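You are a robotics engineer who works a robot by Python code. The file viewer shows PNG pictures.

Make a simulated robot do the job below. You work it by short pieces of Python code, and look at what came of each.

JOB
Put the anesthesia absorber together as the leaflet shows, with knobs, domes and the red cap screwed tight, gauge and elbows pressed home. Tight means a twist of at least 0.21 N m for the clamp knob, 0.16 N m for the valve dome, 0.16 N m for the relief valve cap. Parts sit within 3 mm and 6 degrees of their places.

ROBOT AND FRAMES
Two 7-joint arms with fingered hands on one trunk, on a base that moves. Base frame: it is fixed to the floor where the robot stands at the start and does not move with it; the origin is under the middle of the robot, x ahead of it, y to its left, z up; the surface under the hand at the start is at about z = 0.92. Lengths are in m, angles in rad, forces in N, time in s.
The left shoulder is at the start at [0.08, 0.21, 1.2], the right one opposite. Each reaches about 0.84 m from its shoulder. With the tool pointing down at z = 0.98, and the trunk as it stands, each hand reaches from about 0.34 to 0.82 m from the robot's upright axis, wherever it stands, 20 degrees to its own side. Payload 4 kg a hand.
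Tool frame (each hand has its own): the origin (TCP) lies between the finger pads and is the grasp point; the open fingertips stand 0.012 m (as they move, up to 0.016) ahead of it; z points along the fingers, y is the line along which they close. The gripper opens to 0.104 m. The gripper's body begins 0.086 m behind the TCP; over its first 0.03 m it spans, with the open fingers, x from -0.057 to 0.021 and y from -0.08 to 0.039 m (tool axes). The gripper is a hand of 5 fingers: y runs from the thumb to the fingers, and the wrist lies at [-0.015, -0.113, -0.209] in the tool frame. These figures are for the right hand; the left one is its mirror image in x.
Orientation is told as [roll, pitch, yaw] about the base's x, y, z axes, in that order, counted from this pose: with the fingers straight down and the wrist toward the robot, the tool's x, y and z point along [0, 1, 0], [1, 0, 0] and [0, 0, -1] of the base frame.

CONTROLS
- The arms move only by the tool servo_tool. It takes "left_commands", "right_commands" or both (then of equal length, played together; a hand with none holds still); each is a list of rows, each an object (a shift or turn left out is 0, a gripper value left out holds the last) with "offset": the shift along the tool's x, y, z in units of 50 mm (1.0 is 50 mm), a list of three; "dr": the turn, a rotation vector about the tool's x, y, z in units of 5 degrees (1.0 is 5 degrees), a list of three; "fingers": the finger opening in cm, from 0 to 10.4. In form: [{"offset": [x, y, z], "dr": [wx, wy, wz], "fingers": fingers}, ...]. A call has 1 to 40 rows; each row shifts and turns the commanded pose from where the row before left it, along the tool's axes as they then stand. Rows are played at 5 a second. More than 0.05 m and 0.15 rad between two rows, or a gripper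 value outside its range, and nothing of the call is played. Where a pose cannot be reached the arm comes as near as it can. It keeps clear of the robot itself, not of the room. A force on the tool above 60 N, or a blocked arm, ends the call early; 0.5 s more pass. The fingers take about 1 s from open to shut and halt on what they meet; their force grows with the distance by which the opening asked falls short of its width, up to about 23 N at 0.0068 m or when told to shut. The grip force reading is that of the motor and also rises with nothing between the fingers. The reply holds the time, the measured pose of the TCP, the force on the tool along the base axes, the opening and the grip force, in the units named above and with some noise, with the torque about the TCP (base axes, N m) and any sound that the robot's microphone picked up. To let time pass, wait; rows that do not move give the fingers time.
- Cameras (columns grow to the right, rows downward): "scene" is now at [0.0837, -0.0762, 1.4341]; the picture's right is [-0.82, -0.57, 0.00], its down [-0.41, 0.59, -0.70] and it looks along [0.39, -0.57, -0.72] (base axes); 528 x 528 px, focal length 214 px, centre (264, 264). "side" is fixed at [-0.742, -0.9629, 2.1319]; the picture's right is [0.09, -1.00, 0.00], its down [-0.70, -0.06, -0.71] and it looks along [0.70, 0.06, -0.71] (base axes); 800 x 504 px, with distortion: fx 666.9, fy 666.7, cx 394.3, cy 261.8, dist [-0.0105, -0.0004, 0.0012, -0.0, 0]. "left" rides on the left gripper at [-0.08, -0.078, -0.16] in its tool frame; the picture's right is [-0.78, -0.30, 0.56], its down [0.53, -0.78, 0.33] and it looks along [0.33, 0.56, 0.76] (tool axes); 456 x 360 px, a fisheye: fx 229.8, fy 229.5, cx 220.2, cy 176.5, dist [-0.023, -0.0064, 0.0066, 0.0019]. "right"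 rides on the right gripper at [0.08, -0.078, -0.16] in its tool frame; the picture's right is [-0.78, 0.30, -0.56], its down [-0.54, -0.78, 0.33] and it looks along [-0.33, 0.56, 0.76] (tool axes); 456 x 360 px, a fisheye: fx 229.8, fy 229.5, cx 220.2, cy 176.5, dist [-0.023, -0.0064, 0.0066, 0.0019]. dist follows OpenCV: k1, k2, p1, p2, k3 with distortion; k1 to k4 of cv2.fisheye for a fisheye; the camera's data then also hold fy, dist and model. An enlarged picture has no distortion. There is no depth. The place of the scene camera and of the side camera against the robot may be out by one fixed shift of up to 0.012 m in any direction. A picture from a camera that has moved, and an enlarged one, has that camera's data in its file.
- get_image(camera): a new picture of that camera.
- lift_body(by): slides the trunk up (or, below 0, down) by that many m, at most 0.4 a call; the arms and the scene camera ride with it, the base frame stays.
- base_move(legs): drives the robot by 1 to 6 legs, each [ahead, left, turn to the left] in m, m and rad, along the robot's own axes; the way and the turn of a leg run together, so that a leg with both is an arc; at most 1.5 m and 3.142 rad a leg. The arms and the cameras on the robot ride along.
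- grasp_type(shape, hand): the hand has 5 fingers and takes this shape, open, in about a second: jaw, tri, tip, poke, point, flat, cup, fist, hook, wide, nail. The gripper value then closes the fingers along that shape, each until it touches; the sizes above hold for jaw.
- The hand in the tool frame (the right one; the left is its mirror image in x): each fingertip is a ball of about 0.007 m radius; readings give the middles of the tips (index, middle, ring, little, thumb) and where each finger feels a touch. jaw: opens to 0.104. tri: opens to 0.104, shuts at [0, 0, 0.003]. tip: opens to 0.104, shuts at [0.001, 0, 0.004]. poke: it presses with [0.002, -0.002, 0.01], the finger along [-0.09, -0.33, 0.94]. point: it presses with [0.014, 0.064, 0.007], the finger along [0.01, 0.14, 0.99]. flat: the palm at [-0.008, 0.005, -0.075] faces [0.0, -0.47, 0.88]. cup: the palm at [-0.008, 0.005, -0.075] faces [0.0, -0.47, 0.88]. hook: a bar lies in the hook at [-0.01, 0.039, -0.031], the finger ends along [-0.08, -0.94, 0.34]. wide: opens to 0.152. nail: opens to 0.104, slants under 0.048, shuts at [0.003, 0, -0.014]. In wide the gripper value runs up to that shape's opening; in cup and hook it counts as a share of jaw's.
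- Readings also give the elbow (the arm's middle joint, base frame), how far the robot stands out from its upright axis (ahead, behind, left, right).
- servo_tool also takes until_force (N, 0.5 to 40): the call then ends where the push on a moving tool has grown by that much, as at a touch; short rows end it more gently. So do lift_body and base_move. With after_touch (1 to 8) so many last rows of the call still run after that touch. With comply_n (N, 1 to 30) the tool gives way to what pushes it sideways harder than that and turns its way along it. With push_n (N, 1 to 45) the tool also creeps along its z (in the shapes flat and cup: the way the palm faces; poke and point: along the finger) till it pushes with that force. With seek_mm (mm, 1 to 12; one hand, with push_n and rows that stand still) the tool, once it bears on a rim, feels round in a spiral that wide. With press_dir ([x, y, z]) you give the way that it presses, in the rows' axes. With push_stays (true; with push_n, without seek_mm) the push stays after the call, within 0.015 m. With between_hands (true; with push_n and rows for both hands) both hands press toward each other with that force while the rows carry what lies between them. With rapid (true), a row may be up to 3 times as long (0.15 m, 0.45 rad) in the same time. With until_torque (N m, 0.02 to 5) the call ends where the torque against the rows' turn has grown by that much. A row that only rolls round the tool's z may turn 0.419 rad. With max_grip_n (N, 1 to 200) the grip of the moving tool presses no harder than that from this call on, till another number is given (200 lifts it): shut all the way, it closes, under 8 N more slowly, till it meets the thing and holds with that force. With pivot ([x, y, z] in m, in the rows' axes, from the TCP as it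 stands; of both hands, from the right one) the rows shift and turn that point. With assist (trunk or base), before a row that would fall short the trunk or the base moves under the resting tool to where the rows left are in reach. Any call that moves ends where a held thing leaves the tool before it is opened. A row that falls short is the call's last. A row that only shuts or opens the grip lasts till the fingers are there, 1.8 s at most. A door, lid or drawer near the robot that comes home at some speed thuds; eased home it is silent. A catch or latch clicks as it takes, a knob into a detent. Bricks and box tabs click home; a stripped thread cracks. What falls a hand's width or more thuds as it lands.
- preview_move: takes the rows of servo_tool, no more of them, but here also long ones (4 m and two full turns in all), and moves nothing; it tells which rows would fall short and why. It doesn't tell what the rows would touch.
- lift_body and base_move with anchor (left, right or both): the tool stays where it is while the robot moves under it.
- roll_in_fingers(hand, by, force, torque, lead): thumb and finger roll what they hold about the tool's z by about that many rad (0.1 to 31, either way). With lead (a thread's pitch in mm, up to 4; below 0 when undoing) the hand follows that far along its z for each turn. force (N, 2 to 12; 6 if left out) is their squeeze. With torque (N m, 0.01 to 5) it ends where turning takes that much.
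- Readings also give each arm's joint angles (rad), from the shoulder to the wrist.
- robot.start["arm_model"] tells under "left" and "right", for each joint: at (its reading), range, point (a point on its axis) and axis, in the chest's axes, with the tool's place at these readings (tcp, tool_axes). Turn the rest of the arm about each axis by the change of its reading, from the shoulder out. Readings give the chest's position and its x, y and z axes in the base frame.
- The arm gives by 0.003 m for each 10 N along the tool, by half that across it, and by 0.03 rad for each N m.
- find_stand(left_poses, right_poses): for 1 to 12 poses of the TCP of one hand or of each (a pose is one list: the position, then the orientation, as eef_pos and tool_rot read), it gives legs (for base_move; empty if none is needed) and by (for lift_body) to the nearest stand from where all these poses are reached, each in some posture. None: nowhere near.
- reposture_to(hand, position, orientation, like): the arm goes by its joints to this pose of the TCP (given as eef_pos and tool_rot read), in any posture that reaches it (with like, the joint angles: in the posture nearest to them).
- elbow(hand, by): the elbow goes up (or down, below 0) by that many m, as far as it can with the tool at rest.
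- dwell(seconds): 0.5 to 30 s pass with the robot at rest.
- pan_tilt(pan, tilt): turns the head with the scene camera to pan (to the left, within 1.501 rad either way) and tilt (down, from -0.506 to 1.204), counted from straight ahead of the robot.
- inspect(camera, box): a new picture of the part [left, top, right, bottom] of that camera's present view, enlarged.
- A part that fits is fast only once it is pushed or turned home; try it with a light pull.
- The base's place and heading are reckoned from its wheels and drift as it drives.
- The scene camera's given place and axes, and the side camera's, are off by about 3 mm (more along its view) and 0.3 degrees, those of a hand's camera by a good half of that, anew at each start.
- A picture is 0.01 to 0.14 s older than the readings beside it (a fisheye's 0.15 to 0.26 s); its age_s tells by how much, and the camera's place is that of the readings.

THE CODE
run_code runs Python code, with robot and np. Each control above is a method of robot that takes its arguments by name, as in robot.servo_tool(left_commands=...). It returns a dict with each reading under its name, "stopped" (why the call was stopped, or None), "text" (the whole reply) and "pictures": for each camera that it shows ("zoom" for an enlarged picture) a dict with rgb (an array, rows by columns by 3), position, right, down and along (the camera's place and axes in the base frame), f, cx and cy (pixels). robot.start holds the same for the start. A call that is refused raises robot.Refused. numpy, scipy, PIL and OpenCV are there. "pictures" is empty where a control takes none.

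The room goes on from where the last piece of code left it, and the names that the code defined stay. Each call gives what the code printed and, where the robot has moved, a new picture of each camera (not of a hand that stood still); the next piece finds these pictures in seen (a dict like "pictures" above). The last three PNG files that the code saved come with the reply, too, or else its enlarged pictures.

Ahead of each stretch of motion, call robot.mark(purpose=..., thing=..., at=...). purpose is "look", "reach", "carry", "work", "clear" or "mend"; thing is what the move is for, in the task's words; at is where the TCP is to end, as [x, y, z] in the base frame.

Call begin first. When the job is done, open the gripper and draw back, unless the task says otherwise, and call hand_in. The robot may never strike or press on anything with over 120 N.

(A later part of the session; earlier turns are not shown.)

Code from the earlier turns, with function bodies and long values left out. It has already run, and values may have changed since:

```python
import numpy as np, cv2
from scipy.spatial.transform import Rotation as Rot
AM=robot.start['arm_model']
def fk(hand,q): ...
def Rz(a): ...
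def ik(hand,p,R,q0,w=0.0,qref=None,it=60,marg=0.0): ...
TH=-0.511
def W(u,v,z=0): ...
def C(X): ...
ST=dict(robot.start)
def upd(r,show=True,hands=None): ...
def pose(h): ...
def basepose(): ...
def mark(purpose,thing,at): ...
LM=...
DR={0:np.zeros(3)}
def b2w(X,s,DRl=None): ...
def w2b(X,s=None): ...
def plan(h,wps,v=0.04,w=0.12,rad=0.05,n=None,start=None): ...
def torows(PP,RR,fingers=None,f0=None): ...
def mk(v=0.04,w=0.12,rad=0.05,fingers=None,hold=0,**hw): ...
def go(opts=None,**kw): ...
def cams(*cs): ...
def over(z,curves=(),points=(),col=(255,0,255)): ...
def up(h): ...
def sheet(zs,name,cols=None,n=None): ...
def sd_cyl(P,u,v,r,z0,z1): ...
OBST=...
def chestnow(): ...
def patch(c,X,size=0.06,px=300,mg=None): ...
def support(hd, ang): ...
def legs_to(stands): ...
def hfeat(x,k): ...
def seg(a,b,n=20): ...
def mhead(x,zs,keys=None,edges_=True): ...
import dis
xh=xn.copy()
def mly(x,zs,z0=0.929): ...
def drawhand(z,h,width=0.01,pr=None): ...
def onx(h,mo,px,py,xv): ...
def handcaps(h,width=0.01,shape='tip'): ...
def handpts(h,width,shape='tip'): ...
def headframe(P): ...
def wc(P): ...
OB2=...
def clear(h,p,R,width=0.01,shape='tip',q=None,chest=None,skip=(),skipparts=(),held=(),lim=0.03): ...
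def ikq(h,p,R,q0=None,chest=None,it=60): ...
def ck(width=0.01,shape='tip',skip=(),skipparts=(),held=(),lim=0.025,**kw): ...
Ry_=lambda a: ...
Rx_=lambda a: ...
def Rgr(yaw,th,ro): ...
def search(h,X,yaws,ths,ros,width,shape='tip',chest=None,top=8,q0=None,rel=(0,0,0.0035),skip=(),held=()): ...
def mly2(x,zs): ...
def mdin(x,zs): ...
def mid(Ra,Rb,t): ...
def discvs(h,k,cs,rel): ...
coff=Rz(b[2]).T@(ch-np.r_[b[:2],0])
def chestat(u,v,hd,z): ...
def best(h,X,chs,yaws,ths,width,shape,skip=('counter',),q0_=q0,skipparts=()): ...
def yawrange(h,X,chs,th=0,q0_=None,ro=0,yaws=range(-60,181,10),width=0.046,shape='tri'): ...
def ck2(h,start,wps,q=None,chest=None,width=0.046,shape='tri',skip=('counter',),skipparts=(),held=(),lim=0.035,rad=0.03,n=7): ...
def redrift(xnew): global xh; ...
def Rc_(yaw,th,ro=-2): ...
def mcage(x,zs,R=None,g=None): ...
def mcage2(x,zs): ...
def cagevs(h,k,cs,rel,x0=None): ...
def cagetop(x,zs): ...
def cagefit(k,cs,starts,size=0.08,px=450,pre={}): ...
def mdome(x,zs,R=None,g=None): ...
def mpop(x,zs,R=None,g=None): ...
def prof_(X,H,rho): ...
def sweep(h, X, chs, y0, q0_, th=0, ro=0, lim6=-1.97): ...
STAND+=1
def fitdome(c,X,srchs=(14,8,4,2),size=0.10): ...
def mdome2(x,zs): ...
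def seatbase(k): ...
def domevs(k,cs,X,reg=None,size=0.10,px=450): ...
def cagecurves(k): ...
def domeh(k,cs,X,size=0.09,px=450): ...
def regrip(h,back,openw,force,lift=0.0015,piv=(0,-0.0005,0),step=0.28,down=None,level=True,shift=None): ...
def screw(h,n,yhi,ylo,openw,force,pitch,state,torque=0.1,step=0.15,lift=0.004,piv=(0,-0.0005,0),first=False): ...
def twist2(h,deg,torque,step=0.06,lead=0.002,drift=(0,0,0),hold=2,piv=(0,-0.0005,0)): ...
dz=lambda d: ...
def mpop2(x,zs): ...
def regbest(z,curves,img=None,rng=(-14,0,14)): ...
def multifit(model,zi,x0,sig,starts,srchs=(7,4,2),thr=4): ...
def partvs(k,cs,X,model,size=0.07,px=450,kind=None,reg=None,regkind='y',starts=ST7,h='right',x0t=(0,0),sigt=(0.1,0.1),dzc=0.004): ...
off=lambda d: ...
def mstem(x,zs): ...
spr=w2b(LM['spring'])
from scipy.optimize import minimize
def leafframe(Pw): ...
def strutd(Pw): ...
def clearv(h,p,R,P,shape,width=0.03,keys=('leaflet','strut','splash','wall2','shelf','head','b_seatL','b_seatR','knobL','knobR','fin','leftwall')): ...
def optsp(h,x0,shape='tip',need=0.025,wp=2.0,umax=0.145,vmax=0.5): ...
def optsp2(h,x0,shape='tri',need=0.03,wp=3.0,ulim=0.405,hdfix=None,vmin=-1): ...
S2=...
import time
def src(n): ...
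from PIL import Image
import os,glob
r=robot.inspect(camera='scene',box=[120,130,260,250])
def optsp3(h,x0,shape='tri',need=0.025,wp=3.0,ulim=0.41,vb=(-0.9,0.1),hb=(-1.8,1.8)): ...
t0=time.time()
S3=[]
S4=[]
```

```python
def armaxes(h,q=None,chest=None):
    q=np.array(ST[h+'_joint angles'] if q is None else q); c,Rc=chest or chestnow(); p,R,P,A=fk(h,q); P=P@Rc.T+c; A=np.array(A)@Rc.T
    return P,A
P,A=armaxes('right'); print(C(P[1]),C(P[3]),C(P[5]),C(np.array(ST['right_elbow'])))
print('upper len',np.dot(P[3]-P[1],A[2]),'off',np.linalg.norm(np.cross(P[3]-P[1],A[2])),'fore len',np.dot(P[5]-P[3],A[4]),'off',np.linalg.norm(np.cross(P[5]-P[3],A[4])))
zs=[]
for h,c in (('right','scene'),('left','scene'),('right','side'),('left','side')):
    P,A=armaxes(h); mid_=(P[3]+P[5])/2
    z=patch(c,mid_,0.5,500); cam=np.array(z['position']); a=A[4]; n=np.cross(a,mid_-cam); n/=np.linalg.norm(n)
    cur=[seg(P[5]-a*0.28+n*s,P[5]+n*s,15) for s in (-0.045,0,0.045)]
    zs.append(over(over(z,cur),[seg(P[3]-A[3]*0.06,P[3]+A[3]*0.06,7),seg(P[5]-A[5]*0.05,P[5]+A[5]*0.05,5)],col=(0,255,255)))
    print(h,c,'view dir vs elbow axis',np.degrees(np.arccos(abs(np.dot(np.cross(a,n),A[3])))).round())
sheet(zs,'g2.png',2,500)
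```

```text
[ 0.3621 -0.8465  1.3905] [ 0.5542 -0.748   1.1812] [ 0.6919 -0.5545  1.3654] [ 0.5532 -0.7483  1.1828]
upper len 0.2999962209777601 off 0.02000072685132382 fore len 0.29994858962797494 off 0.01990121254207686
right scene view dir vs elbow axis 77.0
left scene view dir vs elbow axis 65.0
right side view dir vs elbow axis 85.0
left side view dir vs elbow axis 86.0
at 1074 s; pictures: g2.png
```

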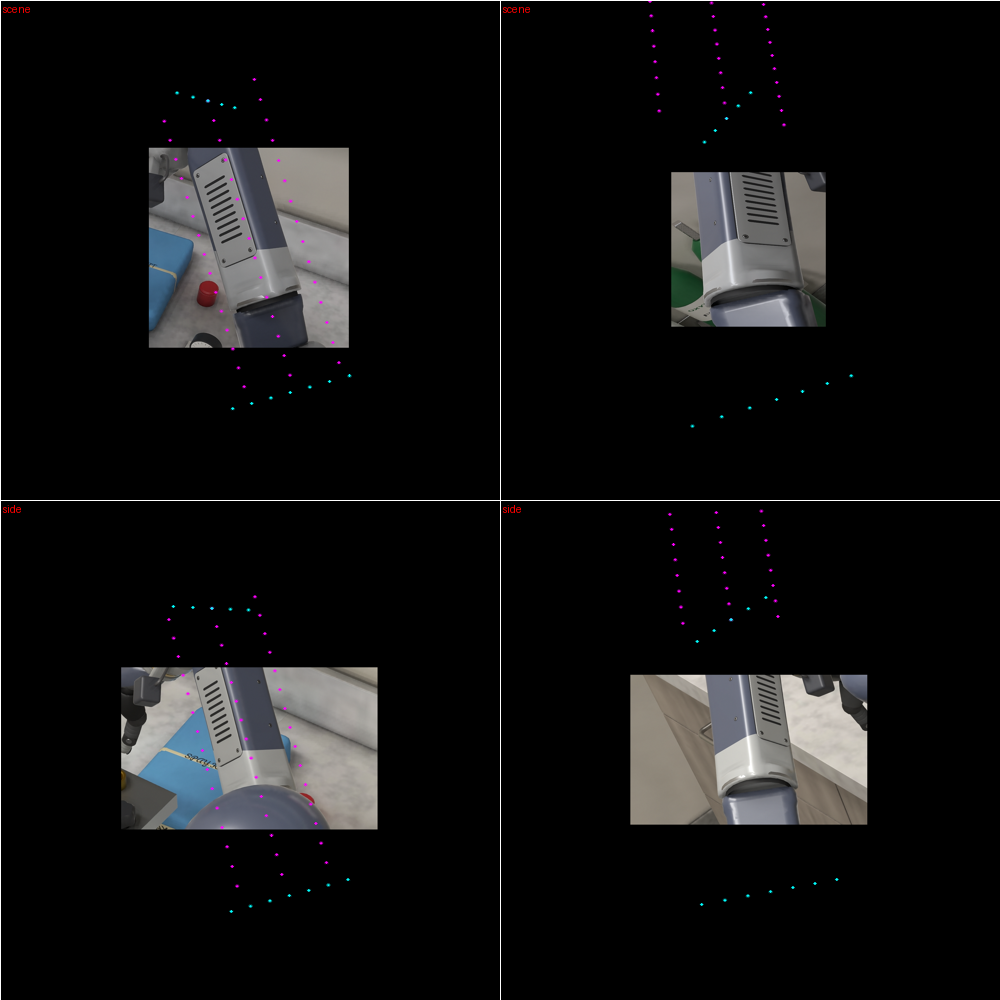

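```python
def armpts(P,A):
    e2=P[1]+A[2]*0.3; e4=P[5]-A[4]*0.3
    X=np.r_[seg(P[1],e2,8),seg(P[3]-A[3]*0.02,P[3]+A[3]*0.02,3),seg(e4,P[5],14)]
    return X,np.r_[[0.056]*8,[0.055]*3,[0.042]*14],np.array(['upper']*8+['elbow']*3+['fore']*14)
def allpts(h,q,chest,width=0.04,shape='tri',held=()):
    c,Rc=chest; p,R,P,A=fk(h,q); p=Rc@p+c-up(0.004); R=Rc@R; P=P@Rc.T+c; A=np.array(A)@Rc.T
    X,r,nm=handpts(h,width,shape); X=p+X@R.T; Xa,ra,na=armpts(P,A)
    X=np.r_[X,Xa]; r=np.r_[r,ra]; nm=np.r_[nm,na]
    for x,rr in held: X=np.r_[X,[p+R@np.array(x)]];r=np.r_[r,rr];nm=np.r_[nm,['held']]
    return p,R,P,X,r,nm
OB2['redcap']=lambda P:sd_cyl(wc(P),0.864,-0.565,0.018,0.9,0.955)
def clq(h,q,chest,width=0.04,shape='tri',skip=(),lim=0.05,held=()):
    p,R,P,X,r,nm=allpts(h,q,chest,width,shape,held); out={}
    for k,f in OB2.items():
        if k in skip: continue
        d=f(X)-r; j=d.argmin()
        if d[j]<lim: out[k]=(round(float(d[j]),3),str(nm[j]))
    return out
def optsp4(x0,need=0.045,wp=3.0,ulim=0.426,hd=45.,q3lim=-2.4,q5lim=2.65,q4min=0.45,zb=(1.2,1.46),h='right'):
    rg=np.array(AM[h]['range']); SPt=spr.copy(); SPt[2]=0.936; hb=hd-np.degrees(DR[STAND][2])
    def ev(x): return allpts(h,x[:7],chestat(x[7],x[8],hb,x[9]))
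    def wst(x): return np.r_[C(b2w(W(x[7],x[8],0),STAND))[:2],hd]
    def ineq(x):
        p,R,P,X,r,nm=ev(x); u,v,_=wst(x); fing=np.isin(nm,['tips','index','thumb'])
        return np.r_[(OB2['leaflet'](X)-r)[nm=='fore'].min()-need,(OB2['leaflet'](X)-r)[nm=='elbow'].min()-need,(OB2['leaflet'](X)-r)[nm=='upper'].min()-need,(OB2['splash'](X)-r+0.012*fing).min()-0.025,(OB2['shelf'](X)-r).min()-0.04,(OB2['tray'](X)-r).min()-0.013,ulim-u-support(hd,0)]
    def obj(x):
        R=ev(x)[1]; return R[2,0]**2+wp*R[2,1]**2
    b=[(a+0.12,b_-0.12) for a,b_ in rg]+[(0,0.2),(-0.6,0.3),zb]; b[3]=(q4min,2.4); b[2]=(q3lim,0); b[4]=(0,q5lim)
    s=minimize(obj,x0,constraints=[{'type':'eq','fun':lambda x:(lambda t:t[0]+t[1][:,2]*0.0035-SPt)(ev(x))*10},{'type':'ineq','fun':lambda x:ineq(x)*10}],bounds=b,method='SLSQP',options={'maxiter':80})
    p,R,P=ev(s.x)[:3]
    print(s.success,need,'minc %.3f'%(ineq(s.x).min()),'err %.3f'%np.linalg.norm(p+R[:,2]*0.0035-SPt),'stand',wst(s.x).round(3),s.x[9].round(3),'q',s.x[:7].round(2),'xz %.0f yz %.0f'%(np.degrees(np.arcsin(R[2,0])),np.degrees(np.arcsin(R[2,1]))),'yaz %.0f'%np.degrees(np.arctan2(C(R[:,1])[1],C(R[:,1])[0])),'wrist',C(P[5]).round(2),'elbow',C(P[3]).round(2))
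    return s.x,p,R
S5={}
for hd in (45,56.7):
  for need in (0.03,0.04,0.05):
    S5[hd,need]=optsp4(np.r_[1.0,1.4,-2.3,0.54,2.6,-0.68,-1.6,0.16,0.07,1.35],need,hd=hd)
for need in (0.03,0.04,0.05):
    S5[90,need]=optsp4(np.r_[1.6,1.4,-2.3,0.54,2.6,-0.68,-1.6,0.16,-0.14,1.35],need,hd=90)
```

```text
True 0.03 minc -0.000 err 0.000 stand [ 0.163  0.014 45.   ] 1.357 q [ 0.86  1.38 -2.28  0.56  2.65 -0.52 -1.47] xz -21 yz -6 yaz 78 wrist [0.89 0.02 1.15] elbow [ 0.66 -0.1   1.31]
False 0.04 minc -0.000 err 0.000 stand [ 0.163  0.101 45.   ] 1.368 q [ 0.87  1.38 -2.4   0.45  2.54 -0.69 -1.5 ] xz -19 yz -20 yaz 82 wrist [0.9  0.07 1.17] elbow [ 0.66 -0.02  1.33]
False 0.05 minc -0.007 err 0.006 stand [ 0.163  0.11  45.   ] 1.385 q [ 0.89  1.36 -2.4   0.48  2.42 -0.87 -2.88] xz -10 yz -43 yaz 168 wrist [0.9  0.07 1.17] elbow [ 0.66 -0.01  1.34]
True 0.03 minc -0.000 err 0.000 stand [ 0.146 -0.018 56.7  ] 1.353 q [ 1.06  1.39 -2.31  0.54  2.65 -0.56 -1.47] xz -20 yz -8 yaz 78 wrist [0.89 0.02 1.16] elbow [ 0.66 -0.09  1.31]
False 0.04 minc -0.001 err 0.003 stand [ 0.146  0.069 56.7  ] 1.379 q [ 1.09  1.37 -2.4   0.46  2.5  -0.64 -1.43] xz -20 yz -20 yaz 79 wrist [0.9  0.07 1.17] elbow [ 0.66 -0.01  1.33]
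False 0.05 minc -0.008 err 0.015 stand [ 0.146  0.071 56.7  ] 1.386 q [ 1.09  1.36 -2.4   0.48  2.43 -0.62 -1.04] xz -15 yz -17 yaz 62 wrist [0.89 0.08 1.18] elbow [ 0.66 -0.01  1.34]
True 0.03 minc -0.000 err 0.000 stand [ 0.163 -0.158 90.   ] 1.359 q [ 1.65  1.37 -2.27  0.56  2.65 -0.52 -1.48] xz -20 yz -5 yaz 78 wrist [0.89 0.01 1.15] elbow [ 0.66 -0.11  1.31]
True 0.04 minc -0.000 err 0.000 stand [ 0.163 -0.099 90.   ] 1.362 q [ 1.65  1.39 -2.4   0.48  2.65 -0.67 -1.54] xz -19 yz -16 yaz 83 wrist [0.9  0.05 1.17] elbow [ 0.66 -0.04  1.33]
False 0.05 minc -0.005 err 0.008 stand [ 0.163 -0.066 90.   ] 1.387 q [ 1.67  1.36 -2.4   0.48  2.47 -0.63 -1.3 ] xz -18 yz -19 yaz 74 wrist [0.9  0.07 1.18] elbow [ 0.66 -0.02  1.34]
at 1074 s; pictures: none, as the robot has not moved
```

```python
def swivel(h,q,dz,chest=None,step=0.02,nmax=400):
    q=np.array(q,float); p0,R0,P,A=fk(h,q); z0=P[3][2]; out=[q.copy()]; rg=np.array(AM[h]['range']); prev=None
    for i in range(nmax):
        p,R,P,A=fk(h,q); A=np.array(A); J=np.r_[np.cross(A,p-P).T,A.T]; n=np.linalg.svd(J)[2][-1]
        dzn=(fk(h,q+n*1e-3)[2][3][2]-P[3][2])
        if prev is None: n=n*np.sign(dzn*dz)
        else:
            n=n*np.sign(n@prev)
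            if (fk(h,q+n*1e-3)[2][3][2]-P[3][2])*dz<0: break
        prev=n; q=q+n*step; q,_=ik(h,p0,R0,q,it=3); out.append(q.copy())
        if abs(fk(h,q)[2][3][2]-z0)>=abs(dz) or (q<rg[:,0]+0.03).any() or (q>rg[:,1]-0.03).any(): break
    return np.array(out)
qs=swivel('right',ST['right_joint angles'],0.5)
c,Rc=chestnow()
for q in qs[::12].tolist()+[qs[-1]]:
    print(np.round(q,2),C(Rc@fk('right',np.array(q))[2][3]+c).round(3),clq('right',np.array(q),chestnow(),0.016,'tip',lim=0.03))
xS=S5[45,0.03][0]; qS=xS[:7]
for hd in (45,56.7):
    x=S5[hd,0.03][0]; p,R,P,X,r,nm=allpts('right',x[:7],chestnow()); print(hd,'travel TCP here',C(b2w(p,STAND)).round(3),clq('right',x[:7],chestnow()))
```

```text
[ 0.51  0.86 -0.35  1.36  0.85 -1.66 -0.72] [ 0.554 -0.748  1.181] {}
[ 0.61  0.9  -0.52  1.36  0.96 -1.59 -0.67] [ 0.572 -0.767  1.19 ] {}
[ 0.7   0.95 -0.68  1.36  1.07 -1.51 -0.62] [ 0.589 -0.786  1.203] {}
[ 0.78  1.01 -0.84  1.36  1.18 -1.43 -0.58] [ 0.606 -0.803  1.22 ] {}
[ 0.85  1.09 -1.    1.36  1.29 -1.34 -0.55] [ 0.622 -0.82   1.242] {}
[ 0.9   1.18 -1.15  1.36  1.41 -1.24 -0.52] [ 0.637 -0.834  1.269] {}
[ 0.94  1.27 -1.29  1.36  1.54 -1.14 -0.51] [ 0.648 -0.844  1.299] {}
[ 0.96  1.38 -1.42  1.36  1.67 -1.03 -0.52] [ 0.657 -0.851  1.331] {}
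[ 0.97  1.48 -1.55  1.36  1.81 -0.93 -0.54] [ 0.661 -0.854  1.364] {}
[ 0.97  1.58 -1.68  1.36  1.96 -0.83 -0.58] [ 0.663 -0.852  1.396] {}
[ 0.95  1.67 -1.79  1.36  2.11 -0.75 -0.64] [ 0.661 -0.847  1.426] {}
[ 0.93  1.75 -1.9   1.36  2.28 -0.68 -0.71] [ 0.656 -0.84   1.453] {}
[ 0.9   1.83 -2.01  1.36  2.45 -0.63 -0.8 ] [ 0.65  -0.831  1.476] {}
[ 0.86  1.89 -2.11  1.36  2.62 -0.58 -0.91] [ 0.643 -0.821  1.495] {}
[ 0.82  1.95 -2.2   1.36  2.8  -0.56 -1.02] [ 0.635 -0.811  1.512] {}
[ 0.81  1.96 -2.22  1.36  2.84 -0.55 -1.05] [ 0.633 -0.808  1.516] {}
45 travel TCP here [ 0.904 -0.572  0.972] {'counter': (0.036, 'tips'), 'spay': (0.012, 'index'), 'redcap': (0.015, 'tips')}
56.7 travel TCP here [ 0.952 -0.701  0.976] {'counter': (0.039, 'tips'), 'splash': (0.044, 'curl')}
at 1074 s; pictures: none, as the robot has not moved
```

```python
def ck3(h,start,wps,q,chest=None,width=0.04,shape='tri',skip=(),held=(),lim=0.05,rad=0.05):
    chest=chest or chestnow(); PP,RR=plan(h,wps,0.015,0.06,rad,start=start); best={};em=0;qs=[]
    for i,(p,R) in enumerate(zip(PP,RR)):
        q,e=ikq(h,p,R,q,chest,it=60 if i==0 else 20); em=max(em,e); qs.append(q)
        for k,(d,n) in clq(h,q,chest,width,shape,skip,lim,held).items():
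            if k not in best or d<best[k][0]: best[k]=(d,n,round(i/len(PP),2))
    qs=np.array(qs); print(h,'ikerr %.4f'%em,'q',q.round(2),'min',qs.min(0).round(2),'max',qs.max(0).round(2),sorted(best.items(),key=lambda t:t[1][0])); return q
def simdrive3(legs,qs={},z=None,width=0.04,held={},lim=0.07,start=None):
    x,y,a=start or ST['robot x, y, heading']; z=z or ST['chest position'][2]; best={}; um=-1
    for li,(A,L,T) in enumerate(legs):
        for i in range(30):
            d=Rz(a+T/60)@np.array([A/30,L/30,0]); x+=d[0];y+=d[1];a+=T/30
            ch=(np.array([x,y,0])+Rz(a)@np.r_[coff[:2],z],Rz(a)); hd=np.degrees(a-TH+DR[STAND][2]); um=max(um,C(b2w(np.array([x,y,0]),STAND))[0]+support(hd,0))
            for h in('left','right'):
                for k,(d,n) in clq(h,np.array(qs.get(h,ST[h+'_joint angles'])),ch,width if h=='right' else 0.015,'tri' if h=='right' else 'tip',(),lim,held.get(h,())).items():
                    if (h,k) not in best or d<best[h,k][0]: best[h,k]=(d,n,li,i)
    print('base edge u max %.3f'%um,sorted(best.items(),key=lambda t:t[1][0])); return ch
pT,RT=allpts('right',qS,chestnow())[:2]; pT=pT+up(0.045)
p0,R0=pose('right')
for k in (96,120,132,144):
    q=ck3('right',(p0,R0),[(p0+W(0.13,-0.07,0),mid(R0,RT,0.4)),(pT,RT)],qs[k]); print(k,qs[k].round(2),'dz',(fk('right',qs[k])[2][3][2]-fk('right',qs[0])[2][3][2]).round(3))
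qT,_=ikq('right',pT,RT,qS); print('from qS',qT.round(2),C(allpts('right',qT,chestnow())[2][3]))
L=legs_to([(0.163,0.014,45.)]); print(L)
ch=simdrive3(L,{'right':qT}); print(C(allpts('right',qT,ch)[0]),C(spr))
```

```text
right ikerr 0.0000 q [ 1.    1.27 -1.6   0.69  1.7  -0.73 -1.13] min [ 0.96  1.27 -1.61  0.69  1.69 -1.   -1.13] max [ 1.09  1.5  -1.54  1.34  1.82 -0.73 -0.55] [('shelf', (0.019, 'fore', 0.3)), ('fin', (0.043, 'tips', 0.0)), ('spay', (0.046, 'tips', 0.96)), ('b_apl', (0.048, 'tips', 0.0)), ('redcap', (0.049, 'tips', 0.96))]
96 [ 0.97  1.48 -1.55  1.36  1.81 -0.93 -0.54] dz 0.183
right ikerr 0.0000 q [ 0.98  1.36 -1.86  0.69  1.99 -0.64 -1.17] min [ 0.95  1.36 -1.87  0.69  1.99 -0.85 -1.17] max [ 1.08  1.67 -1.78  1.34  2.12 -0.64 -0.64] [('shelf', (0.013, 'fore', 0.33)), ('fin', (0.043, 'tips', 0.0)), ('spay', (0.046, 'tips', 0.96)), ('b_apl', (0.048, 'tips', 0.0)), ('redcap', (0.049, 'tips', 0.96))]
120 [ 0.95  1.67 -1.79  1.36  2.11 -0.75 -0.64] dz 0.245
right ikerr 0.0000 q [ 0.97  1.4  -1.98  0.69  2.15 -0.6  -1.21] min [ 0.92  1.4  -1.99  0.69  2.14 -0.79 -1.21] max [ 1.05  1.75 -1.9   1.34  2.29 -0.6  -0.72] [('shelf', (0.007, 'fore', 0.37)), ('fin', (0.043, 'tips', 0.0)), ('spay', (0.046, 'tips', 0.96)), ('b_apl', (0.048, 'tips', 0.0)), ('redcap', (0.049, 'tips', 0.96))]
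132 [ 0.93  1.75 -1.9   1.36  2.28 -0.68 -0.71] dz 0.271
right ikerr 0.0000 q [ 0.95  1.44 -2.1   0.69  2.31 -0.57 -1.26] min [ 0.89  1.44 -2.11  0.69  2.31 -0.73 -1.26] max [ 1.03  1.82 -2.    1.34  2.46 -0.57 -0.81] [('shelf', (0.003, 'fore', 0.37)), ('fin', (0.043, 'tips', 0.0)), ('spay', (0.046, 'tips', 0.96)), ('b_apl', (0.048, 'tips', 0.0)), ('redcap', (0.049, 'tips', 0.96))]
144 [ 0.9   1.83 -2.01  1.36  2.45 -0.63 -0.8 ] dz 0.294
from qS [ 0.9   1.51 -2.32  0.69  2.64 -0.52 -1.38] [ 0.6621 -0.8267  1.3855]
[[0.6589659352684915, 0.4895045900045919, -0.2080360126580218]]
base edge u max 0.426 [(('right', 'shelf'), (0.03, 'elbow', 0, 29)), (('right', 'spay'), (0.04, 'tips', 0, 0)), (('right', 'splash'), (0.045, 'tips', 0, 29)), (('right', 'wall2'), (0.051, 'curl', 0, 29)), (('right', 'redcap'), (0.056, 'tips', 0, 0)), (('right', 'tray'), (0.065, 'tips', 0, 16))]
[0.9664 0.0946 1.0166] [0.9673 0.0944 0.9407]
at 1074 s; pictures: none, as the robot has not moved
```

```python
q0r=np.array(ST['right_joint angles'])
for a,b in [((0.06,-0.035,-0.005),(0.15,-0.09,-0.10)),((0.07,-0.03,-0.01),(0.14,-0.08,-0.09)),((0.08,-0.04,-0.02),(0.16,-0.09,-0.10))]:
    wps=[(p0+W(*a),mid(R0,RT,0.25)),(p0+W(*b),mid(R0,RT,0.65)),(pT,RT)]
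    q=ck3('right',(p0,R0),wps,q0r)
sw=swivel('right',q,0.5); c,Rc=chestnow()
for qq in list(sw[::15])+[sw[-1]]:
    print(np.round(qq,2),C(Rc@fk('right',np.array(qq))[2][3]+c).round(3),clq('right',np.array(qq),chestnow(),lim=0.04))
print(clq('right',q0r,chestnow(),0.104,'tri',lim=0.05))
```

```text
right ikerr 0.0000 q [ 0.76  0.95 -0.35  0.69  0.67 -1.09 -1.31] min [ 0.51  0.8  -0.38  0.69  0.66 -1.66 -1.31] max [ 0.76  0.95 -0.35  1.34  0.86 -1.09 -0.72] [('shelf', (0.03, 'wrist', 0.15)), ('fin', (0.043, 'tips', 0.0)), ('b_apl', (0.045, 'tips', 0.15)), ('spay', (0.046, 'tips', 0.96)), ('redcap', (0.049, 'tips', 0.96))]
right ikerr 0.0000 q [ 0.76  0.95 -0.35  0.69  0.67 -1.09 -1.31] min [ 0.51  0.81 -0.38  0.69  0.66 -1.66 -1.31] max [ 0.76  0.95 -0.35  1.34  0.86 -1.09 -0.72] [('shelf', (0.032, 'wrist', 0.15)), ('fin', (0.043, 'tips', 0.0)), ('b_apl', (0.044, 'tips', 0.15)), ('spay', (0.046, 'tips', 0.96)), ('redcap', (0.049, 'tips', 0.96))]
right ikerr 0.0000 q [ 0.76  0.95 -0.35  0.69  0.67 -1.09 -1.31] min [ 0.51  0.83 -0.37  0.69  0.67 -1.66 -1.31] max [ 0.76  0.95 -0.35  1.34  0.86 -1.09 -0.72] [('shelf', (0.036, 'wrist', 0.15)), ('b_apl', (0.04, 'tips', 0.15)), ('fin', (0.043, 'tips', 0.0)), ('spay', (0.046, 'tips', 0.96)), ('head', (0.049, 'tips', 0.23)), ('redcap', (0.049, 'tips', 0.96))]
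[ 0.76  0.95 -0.35  0.69  0.67 -1.09 -1.31] [ 0.59  -0.794  1.201] {}
[ 0.83  0.98 -0.58  0.69  0.83 -1.04 -1.26] [ 0.6   -0.814  1.21 ] {}
[ 0.9   1.02 -0.81  0.69  1.   -0.99 -1.21] [ 0.611 -0.831  1.223] {}
[ 0.95  1.08 -1.03  0.69  1.17 -0.93 -1.17] [ 0.623 -0.846  1.24 ] {}
[ 0.98  1.14 -1.24  0.69  1.35 -0.86 -1.14] [ 0.633 -0.856  1.261] {}
[ 1.    1.21 -1.45  0.69  1.55 -0.79 -1.13] [ 0.643 -0.861  1.284] {}
[ 1.    1.28 -1.65  0.69  1.75 -0.72 -1.14] [ 0.651 -0.862  1.308] {}
[ 0.99  1.35 -1.83  0.69  1.96 -0.65 -1.17] [ 0.657 -0.858  1.331] {}
[ 0.96  1.41 -2.01  0.69  2.18 -0.6  -1.22] [ 0.66  -0.85   1.352] {}
[ 0.93  1.46 -2.17  0.69  2.41 -0.55 -1.29] [ 0.662 -0.839  1.37 ] {}
[ 0.9   1.51 -2.32  0.69  2.65 -0.52 -1.38] [ 0.662 -0.826  1.386] {}
[ 0.87  1.54 -2.44  0.69  2.83 -0.5  -1.46] [ 0.661 -0.815  1.396] {}
{'fin': (0.037, 'tips'), 'shelf': (0.043, 'wrist')}
at 1074 s; pictures: none, as the robot has not moved
```

```python
rows=mk(right=wps,fingers=4.2,v=0.035,w=0.1,rad=0.05)
print(len(rows['right_commands']),rows['right_commands'][0],rows['right_commands'][-1])
r=robot.preview_move(**rows); print(r['text'])
import dis
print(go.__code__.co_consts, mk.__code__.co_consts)
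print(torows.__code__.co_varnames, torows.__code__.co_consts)
```

```text
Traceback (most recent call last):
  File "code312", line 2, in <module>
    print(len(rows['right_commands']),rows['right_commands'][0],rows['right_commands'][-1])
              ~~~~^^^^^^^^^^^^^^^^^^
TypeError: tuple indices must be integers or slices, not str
at 1074 s; pictures: none, as the robot has not moved
```

```python
print(type(rows),len(rows),[type(a) for a in rows]); a=rows[0]; print({k:(len(v),v[0],v[-1]) for k,v in a.items()})
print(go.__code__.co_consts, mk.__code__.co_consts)
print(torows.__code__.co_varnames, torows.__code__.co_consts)
r=robot.preview_move(**a); print(r['text'])
```

```text
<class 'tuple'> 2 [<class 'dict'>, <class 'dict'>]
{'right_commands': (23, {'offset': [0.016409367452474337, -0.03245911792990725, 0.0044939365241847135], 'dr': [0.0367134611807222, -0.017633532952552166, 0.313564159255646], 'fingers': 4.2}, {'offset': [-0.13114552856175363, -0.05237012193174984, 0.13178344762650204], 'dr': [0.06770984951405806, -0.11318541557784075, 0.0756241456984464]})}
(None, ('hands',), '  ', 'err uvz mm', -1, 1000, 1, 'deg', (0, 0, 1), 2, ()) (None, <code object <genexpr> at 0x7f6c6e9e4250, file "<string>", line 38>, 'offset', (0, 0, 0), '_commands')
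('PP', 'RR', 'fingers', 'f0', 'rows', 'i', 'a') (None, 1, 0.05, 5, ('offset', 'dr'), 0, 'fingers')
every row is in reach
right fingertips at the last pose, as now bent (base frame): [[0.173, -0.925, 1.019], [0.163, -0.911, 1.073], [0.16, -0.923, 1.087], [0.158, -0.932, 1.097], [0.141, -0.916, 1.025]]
at 1074 s; pictures: scene, side
```

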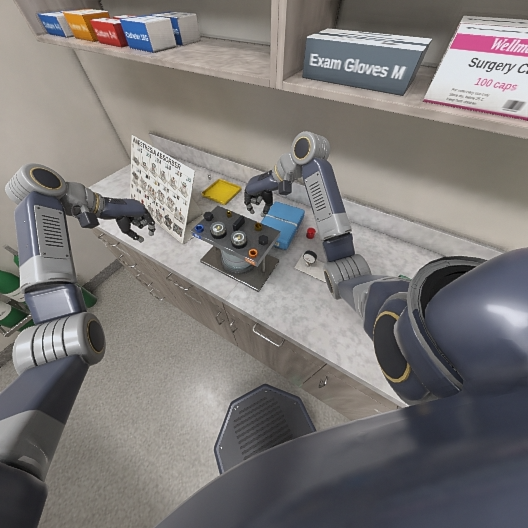

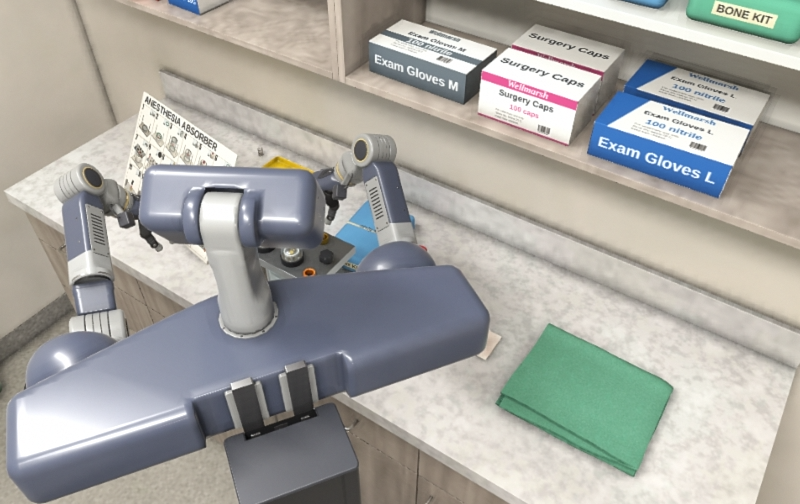

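```python
mark('reach','spring',spr)
r=robot.grasp_type(shape='tri',hand='right'); upd(r,False)
go({'max_grip_n':4},right=wps,fingers=4.2,v=0.035,w=0.1,rad=0.05)
print(np.round(ST['right_joint angles'],2),C(np.array(ST['right_elbow'])),ST['chest position'])
print(clq('right',np.array(ST['right_joint angles']),chestnow()))
```

```text
t=1080.6 stopped=None
 right uvz=[ 0.5876 -0.7261  1.0261] rpy=[-21.4   8.8  14.3] w=0.0421 gf=0.2 F=[0.1, -0.6, -0.3] T=[-0.03, 0.0, -0.02] q=[ 0.62 -0.13 -0.46  2.13 -0.6  -1.7   0.26] el=[ 0.31  -0.877  1.097]
 | right joints allow a turn about the tool's z of: [0.524, -1.222]
   right err uvz mm [-325.8 -166.5    9.5] deg [-13.67  22.89  -2.93]
[ 0.62 -0.13 -0.46  2.13 -0.6  -1.7   0.26] [ 0.3099 -0.8773  1.0971] [-0.2677, -0.7697, 1.3918]
{}
at 1081 s; pictures: scene, right, side
```

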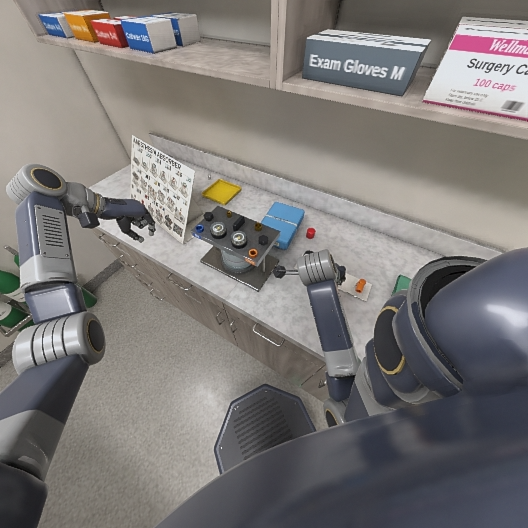

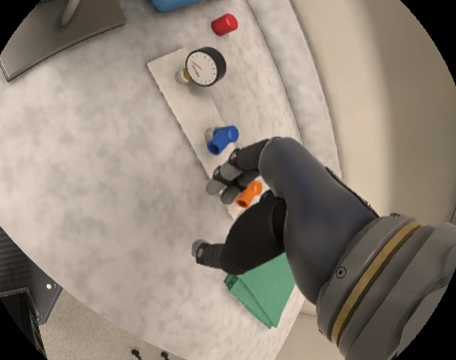

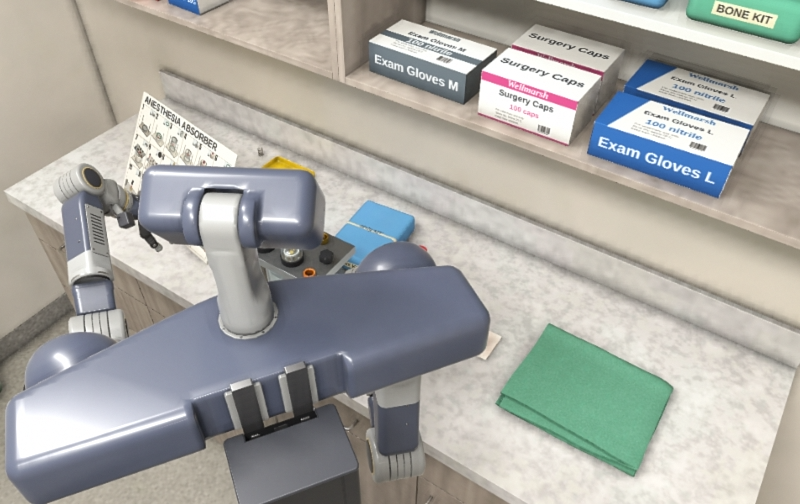

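```python
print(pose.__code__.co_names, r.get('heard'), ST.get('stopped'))
import types
used={}
for n,f in list(globals().items()):
    if isinstance(f,types.FunctionType):
        def names(co):
            s=set(i.argval for i in dis.get_instructions(co) if i.opname=='LOAD_GLOBAL')
            for c_ in co.co_consts:
                if isinstance(c_,types.CodeType): s|=names(c_)
            return s
        for g in names(f.__code__):
            if g in globals() and not isinstance(globals()[g],(types.FunctionType,types.ModuleType,type)): used.setdefault(g,[]).append(n)
print({k:v[:4] for k,v in used.items()})
```

```text
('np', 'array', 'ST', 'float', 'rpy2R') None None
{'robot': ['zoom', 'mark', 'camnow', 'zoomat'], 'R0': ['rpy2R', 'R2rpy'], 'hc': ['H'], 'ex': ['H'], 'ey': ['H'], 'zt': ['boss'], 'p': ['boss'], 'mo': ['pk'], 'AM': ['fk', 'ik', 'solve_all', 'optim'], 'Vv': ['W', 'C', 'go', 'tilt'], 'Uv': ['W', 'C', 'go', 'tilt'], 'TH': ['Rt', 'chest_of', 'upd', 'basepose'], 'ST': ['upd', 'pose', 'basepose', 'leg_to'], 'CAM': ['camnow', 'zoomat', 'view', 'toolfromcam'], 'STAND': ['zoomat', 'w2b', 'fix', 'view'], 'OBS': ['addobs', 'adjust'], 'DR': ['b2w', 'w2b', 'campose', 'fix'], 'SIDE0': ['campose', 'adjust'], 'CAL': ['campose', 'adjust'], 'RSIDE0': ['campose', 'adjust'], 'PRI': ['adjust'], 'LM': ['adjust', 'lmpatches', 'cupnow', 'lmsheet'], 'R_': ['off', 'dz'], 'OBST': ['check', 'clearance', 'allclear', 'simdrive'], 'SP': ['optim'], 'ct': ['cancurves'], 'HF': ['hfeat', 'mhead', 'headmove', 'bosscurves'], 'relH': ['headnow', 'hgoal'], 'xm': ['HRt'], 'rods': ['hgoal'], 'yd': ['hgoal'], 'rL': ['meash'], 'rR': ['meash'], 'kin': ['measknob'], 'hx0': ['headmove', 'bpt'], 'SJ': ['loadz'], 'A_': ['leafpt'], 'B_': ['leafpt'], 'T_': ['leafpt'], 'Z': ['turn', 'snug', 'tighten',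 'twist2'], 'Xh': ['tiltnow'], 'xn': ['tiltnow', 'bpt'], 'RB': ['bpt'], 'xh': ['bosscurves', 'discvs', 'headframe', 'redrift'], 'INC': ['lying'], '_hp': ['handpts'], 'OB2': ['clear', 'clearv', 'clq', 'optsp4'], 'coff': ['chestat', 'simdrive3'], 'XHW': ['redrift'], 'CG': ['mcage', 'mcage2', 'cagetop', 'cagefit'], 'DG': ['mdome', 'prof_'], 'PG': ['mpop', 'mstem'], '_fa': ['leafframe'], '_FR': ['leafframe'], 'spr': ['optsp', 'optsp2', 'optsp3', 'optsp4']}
at 1081 s; pictures: none, as the robot has not moved
```

```python
R0=np.array([[0,1,0],[1,0,0],[0,0,-1.]]).T
pn,Rn=pose('right'); pf,Rf=allpts('right',np.array(ST['right_joint angles']),chestnow())[:2]
print((pn-pf).round(4),np.degrees(Rot.from_matrix(Rn@Rf.T).magnitude()).round(2))
_go0=go
def go(opts=None,**kw):
    assert np.allclose(R0,[[0,1,0],[1,0,0],[0,0,-1]])
    for h in ('left','right'):
        if h in kw:
            a,b=pose(h); c_,d_=allpts(h,np.array(ST[h+'_joint angles']),chestnow())[:2]
            assert np.linalg.norm(a-c_)<0.015 and Rot.from_matrix(b@d_.T).magnitude()<0.06,'pose mismatch'
    return _go0(opts,**kw)
cams('scene','side','left','right')
zs=[patch('scene',hfeat(xh,'apl')*0.5+hfeat(xh,'blue')*0.5,0.3,500),patch('left',hfeat(xh,'apl')*0.5+hfeat(xh,'blue')*0.5,0.3,500)]
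cv=lambda z:[P_ for _,P_ in mhead(xh,[z],keys=['apl','gauge','blue','orange'])]
zs=[over(z,cv(z)) for z in zs]+[patch('right',w2b(W(0.75,-0.68,0.95)),0.35,500),patch('left',hfeat(xh,'apl'),0.08,500)]
sheet(zs,'g2.png',2,500)
```

```text
[ 0.0005 -0.0015 -0.0003] 0.36
at 1081 s; pictures: g2.png
```

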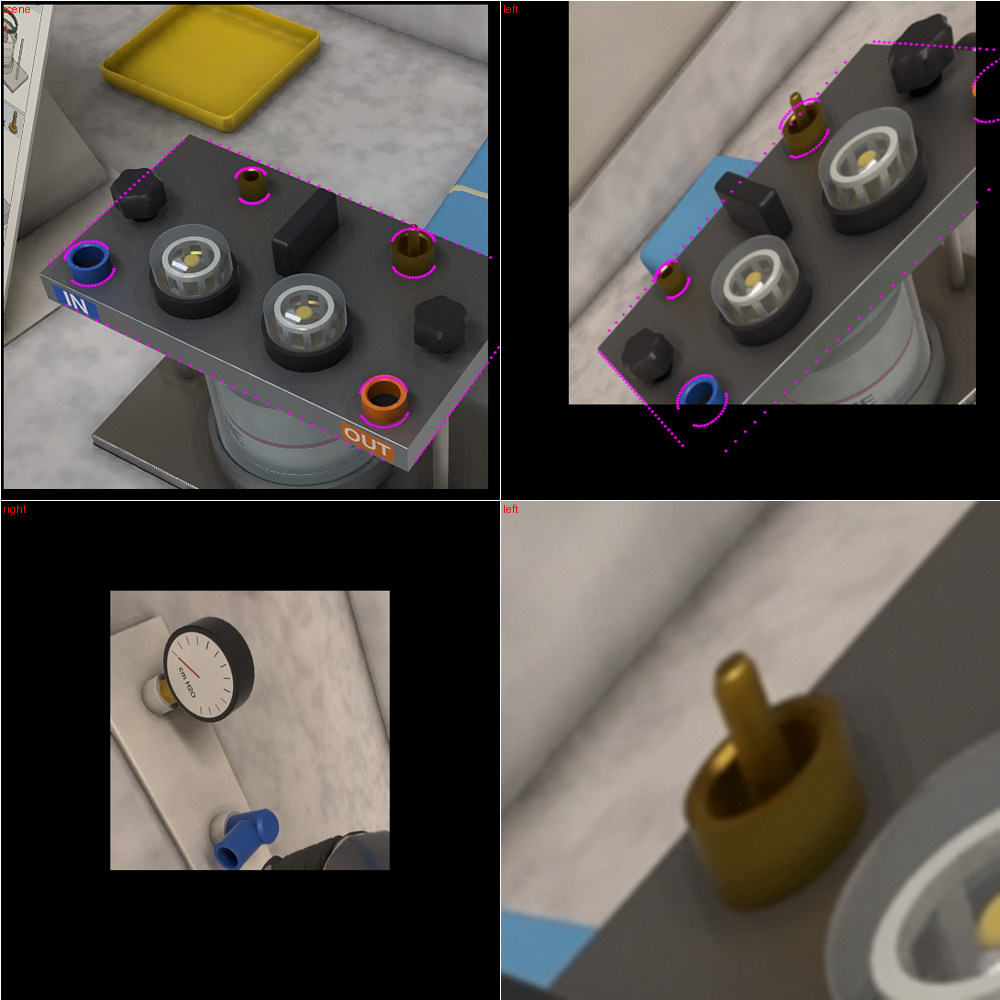

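```python
KEEP={}
for k,X,sz in [('gauge',(0.716,-0.617,0.965),0.11),('blue',(0.719,-0.72,0.95),0.09),('red',(0.864,-0.565,0.94),0.07)]:
    KEEP[k]=[patch(c,w2b(W(*X)),sz,500) for c in ('right','scene')]
sheet([z for k in KEEP for z in KEEP[k]],'g2.png',2,450)
pn,Rn=pose('right')
wps=[(w2b(W(0.68,-0.69,1.065)),mid(Rn,RT,0.35)),(w2b(W(0.80,-0.625,1.055)),mid(Rn,RT,0.75)),(pT,RT)]
q=ck3('right',(pn,Rn),wps,np.array(ST['right_joint angles']))
r=robot.preview_move(**mk(right=wps,v=0.035,w=0.1)[0]); print(r['text'],pT)
```

```text
right ikerr 0.0000 q [ 0.73  0.95 -0.27  0.67  0.63 -1.09 -1.34] min [ 0.62 -0.13 -0.46  0.67 -0.59 -1.71 -1.34] max [ 0.8   0.95 -0.27  2.13  0.63 -1.09  0.26] [('spay', (0.046, 'tips', 0.97)), ('gauge', (0.049, 'tips', 0.45)), ('redcap', (0.049, 'tips', 0.93))]
every row is in reach
right fingertips at the last pose, as now bent (base frame): [[0.531, -0.907, 1.007], [0.546, -0.915, 1.014], [0.527, -0.937, 1.078], [0.534, -0.941, 1.088], [0.51, -0.96, 1.017]] [ 0.523  -0.9348  1.0166]
at 1081 s; pictures: scene, side, g2.png
```

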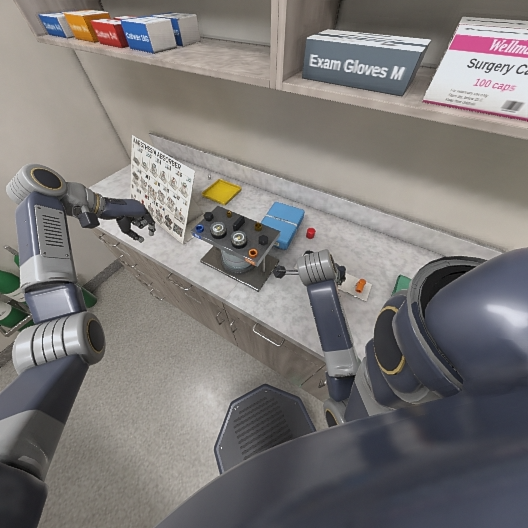

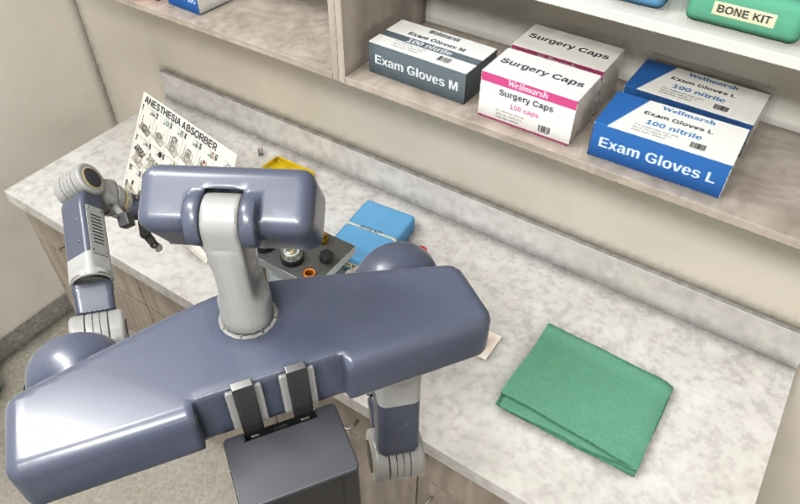

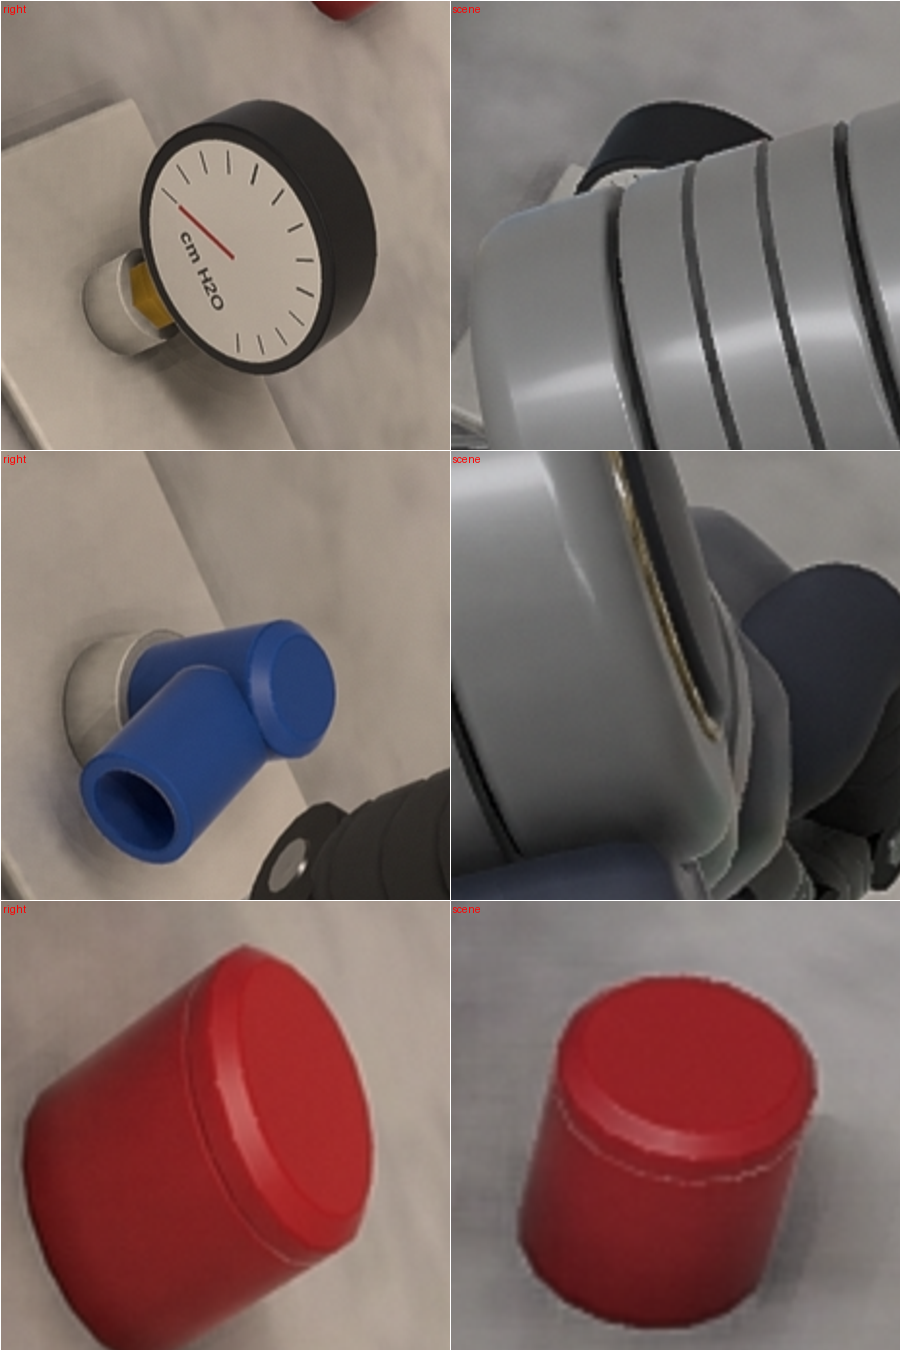

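```python
mark('reach','spring',spr)
go(None,right=wps,v=0.035,w=0.1)
q=np.array(ST['right_joint angles']); sw=swivel('right',q,0.5); i=np.argmin(abs(sw[:,2]+2.3))
dz_=fk('right',sw[i])[2][3][2]-fk('right',q)[2][3][2]; print(sw[i].round(2),dz_)
if ST.get('stopped') is None and np.linalg.norm(pose('right')[0]-pT)<0.01:
    r=robot.elbow(hand='right',by=float(dz_)); upd(r); print(r['text'][:400])
print(clq('right',np.array(ST['right_joint angles']),chestnow()))
```

```text
t=1084.3 stopped=None
 right uvz=[ 0.9138 -0.5591  1.0163] rpy=[-20.5   5.4  89.3] w=0.0421 gf=0.1 F=[0.6, 0.3, 0.2] T=[0.0, 0.0, -0.03] q=[ 0.74  0.94 -0.31  0.7   0.64 -1.09 -1.32] el=[ 0.587 -0.794  1.197]
 | right joints allow a turn about the tool's z of: [2.443, -0.349]
   right err uvz mm [ 0.5  0.5 -0.3] deg [ 0.1   0.15 -0.27]
[ 0.91  1.5  -2.3   0.7   2.6  -0.51 -1.36] 0.18445247442442075
t=1087.4 stopped=None
 left uvz=[ 0.4045 -0.2097  1.1488] rpy=[ 0.   0.  -9.9] w=0.0153 gf=0.0 F=[0.5, -0.2, 0.4] T=[0.03, -0.01, 0.01] q=[ 0.05  1.1  -0.16  0.83  0.72 -1.6  -1.  ] el=[ 0.125 -0.397  1.234]
 right uvz=[ 0.9153 -0.558   1.0171] rpy=[-20.4   5.3  89.7] w=0.0421 gf=0.0 F=[0.2, 0.6, -0.3] T=[0.02, -0.01, -0.02] q=[ 0.9   1.51 -2.33  0.69  2.67 -0.52 -1.4 ] el=[ 0.661 -0.83   1.386]
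clock: 1087.4
left_eef_pos: [0.2503, -0.3807, 1.1488]
left_tool_rot: [0.0, 0.0, -0.684]
left_wrist_force: [0.5, -0.2, 0.4]
left_wrist_torque: [0.03, -0.01, 0.01]
left_gripper_width: 0.0153
left_gripper_force: 0.0
left_shape: tip
left_fingertips: [[-0.0014, 0.0155, 0.0036], [0.0093, -0.0034, -0.048], [0.025, -0.0066, -0.0555], [0.0352, -0.0079, -0.0617], [0.0002, -0.016, 0.0032]]
left_joint angles:
{'shelf': (0.049, 'elbow'), 'spay': (0.047, 'tips')}
at 1087 s; pictures: scene, right, side
```

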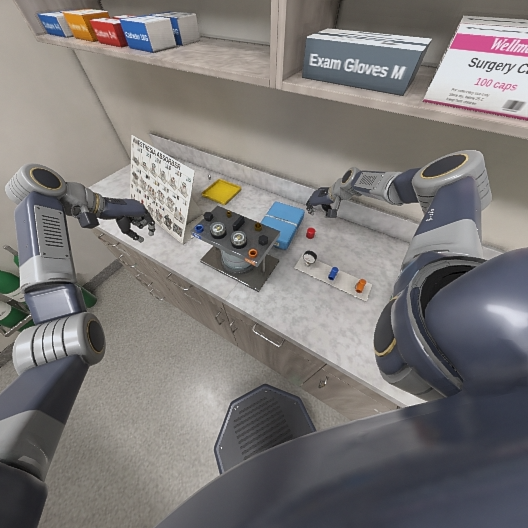

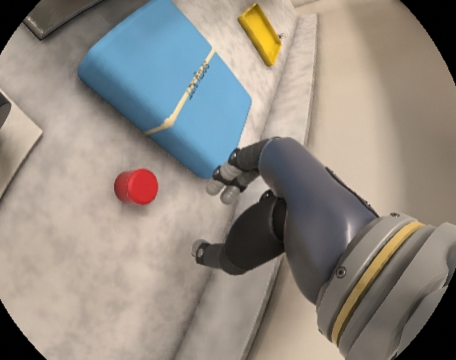

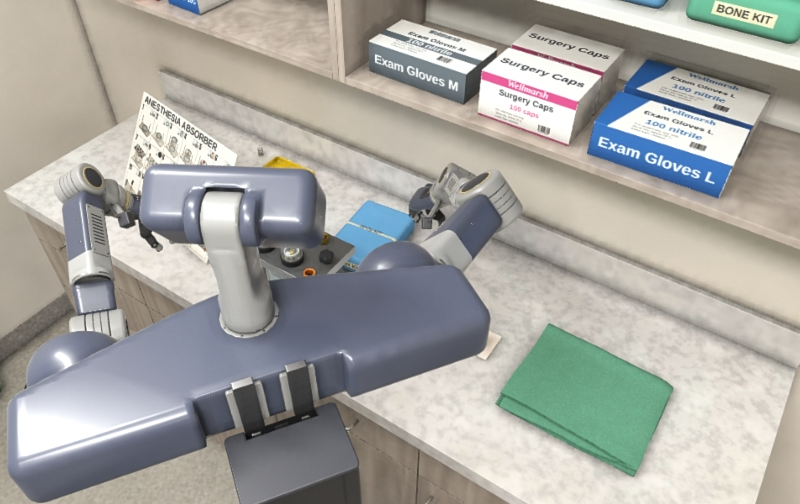

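```python
cams('scene','right')
for k,X,sz in [('gauge',(0.716,-0.617,0.965),0.11),('blue',(0.719,-0.72,0.95),0.09),('orange',(0.72,-0.825,0.95),0.09),('red',(0.864,-0.565,0.94),0.07)]:
    KEEP.setdefault(k,[]).append(patch('scene',w2b(W(*X)),sz,500))
KEEP['red'].append(patch('right',w2b(W(0.864,-0.565,0.94)),0.07,500))
HOME7=list(ST['robot x, y, heading']); XH7=xh.copy(); DR7=DR[7].copy()
L=legs_to([(0.161,0.012,45.)]); print(L)
ch=simdrive3(L); print(C(allpts('right',np.array(ST['right_joint angles']),ch)[0]),C(spr))
mark('reach','spring',spr+up(0.075))
r=robot.base_move(legs=L,until_force=8); upd(r); print(basepose(),r.get('heard'))
```

```text
[[0.6561477164634684, 0.4897987973551548, -0.2080360126580218]]
base edge u max 0.424 [(('right', 'shelf'), (0.031, 'elbow', 0, 29)), (('right', 'spay'), (0.041, 'tips', 0, 0)), (('right', 'splash'), (0.047, 'tips', 0, 29)), (('right', 'wall2'), (0.052, 'curl', 0, 29)), (('right', 'redcap'), (0.058, 'tips', 0, 0)), (('right', 'tray'), (0.066, 'tips', 0, 16)), (('right', 'leaflet'), (0.07, 'camera', 0, 26))]
[0.9651 0.0942 1.0173] [0.9673 0.0944 0.9407]
t=1104.3 stopped=None
 left uvz=[0.5264 0.5528 1.1486] rpy=[  0.    0.1 -21. ] w=0.0153 gf=0.0 F=[0.0, 0.2, -0.6] T=[0.02, -0.01, 0.0] q=[ 0.06  1.1  -0.16  0.83  0.72 -1.6  -1.  ] el=[0.218 0.421 1.238]
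 right uvz=[0.96   0.1109 1.0154] rpy=[-20.4   5.2  78.7] w=0.0421 gf=0.1 F=[0.4, -0.2, 0.0] T=[0.01, 0.0, 0.01] q=[ 0.9   1.51 -2.33  0.69  2.66 -0.52 -1.4 ] el=[ 0.662 -0.105  1.382]
(array([0.1573, 0.0185]), np.float64(47.15442653926675), 1.3896) None
at 1104 s; pictures: scene, right, left, side, 2076_zoom.png, 2077_zoom.png, 2078_zoom.png
```

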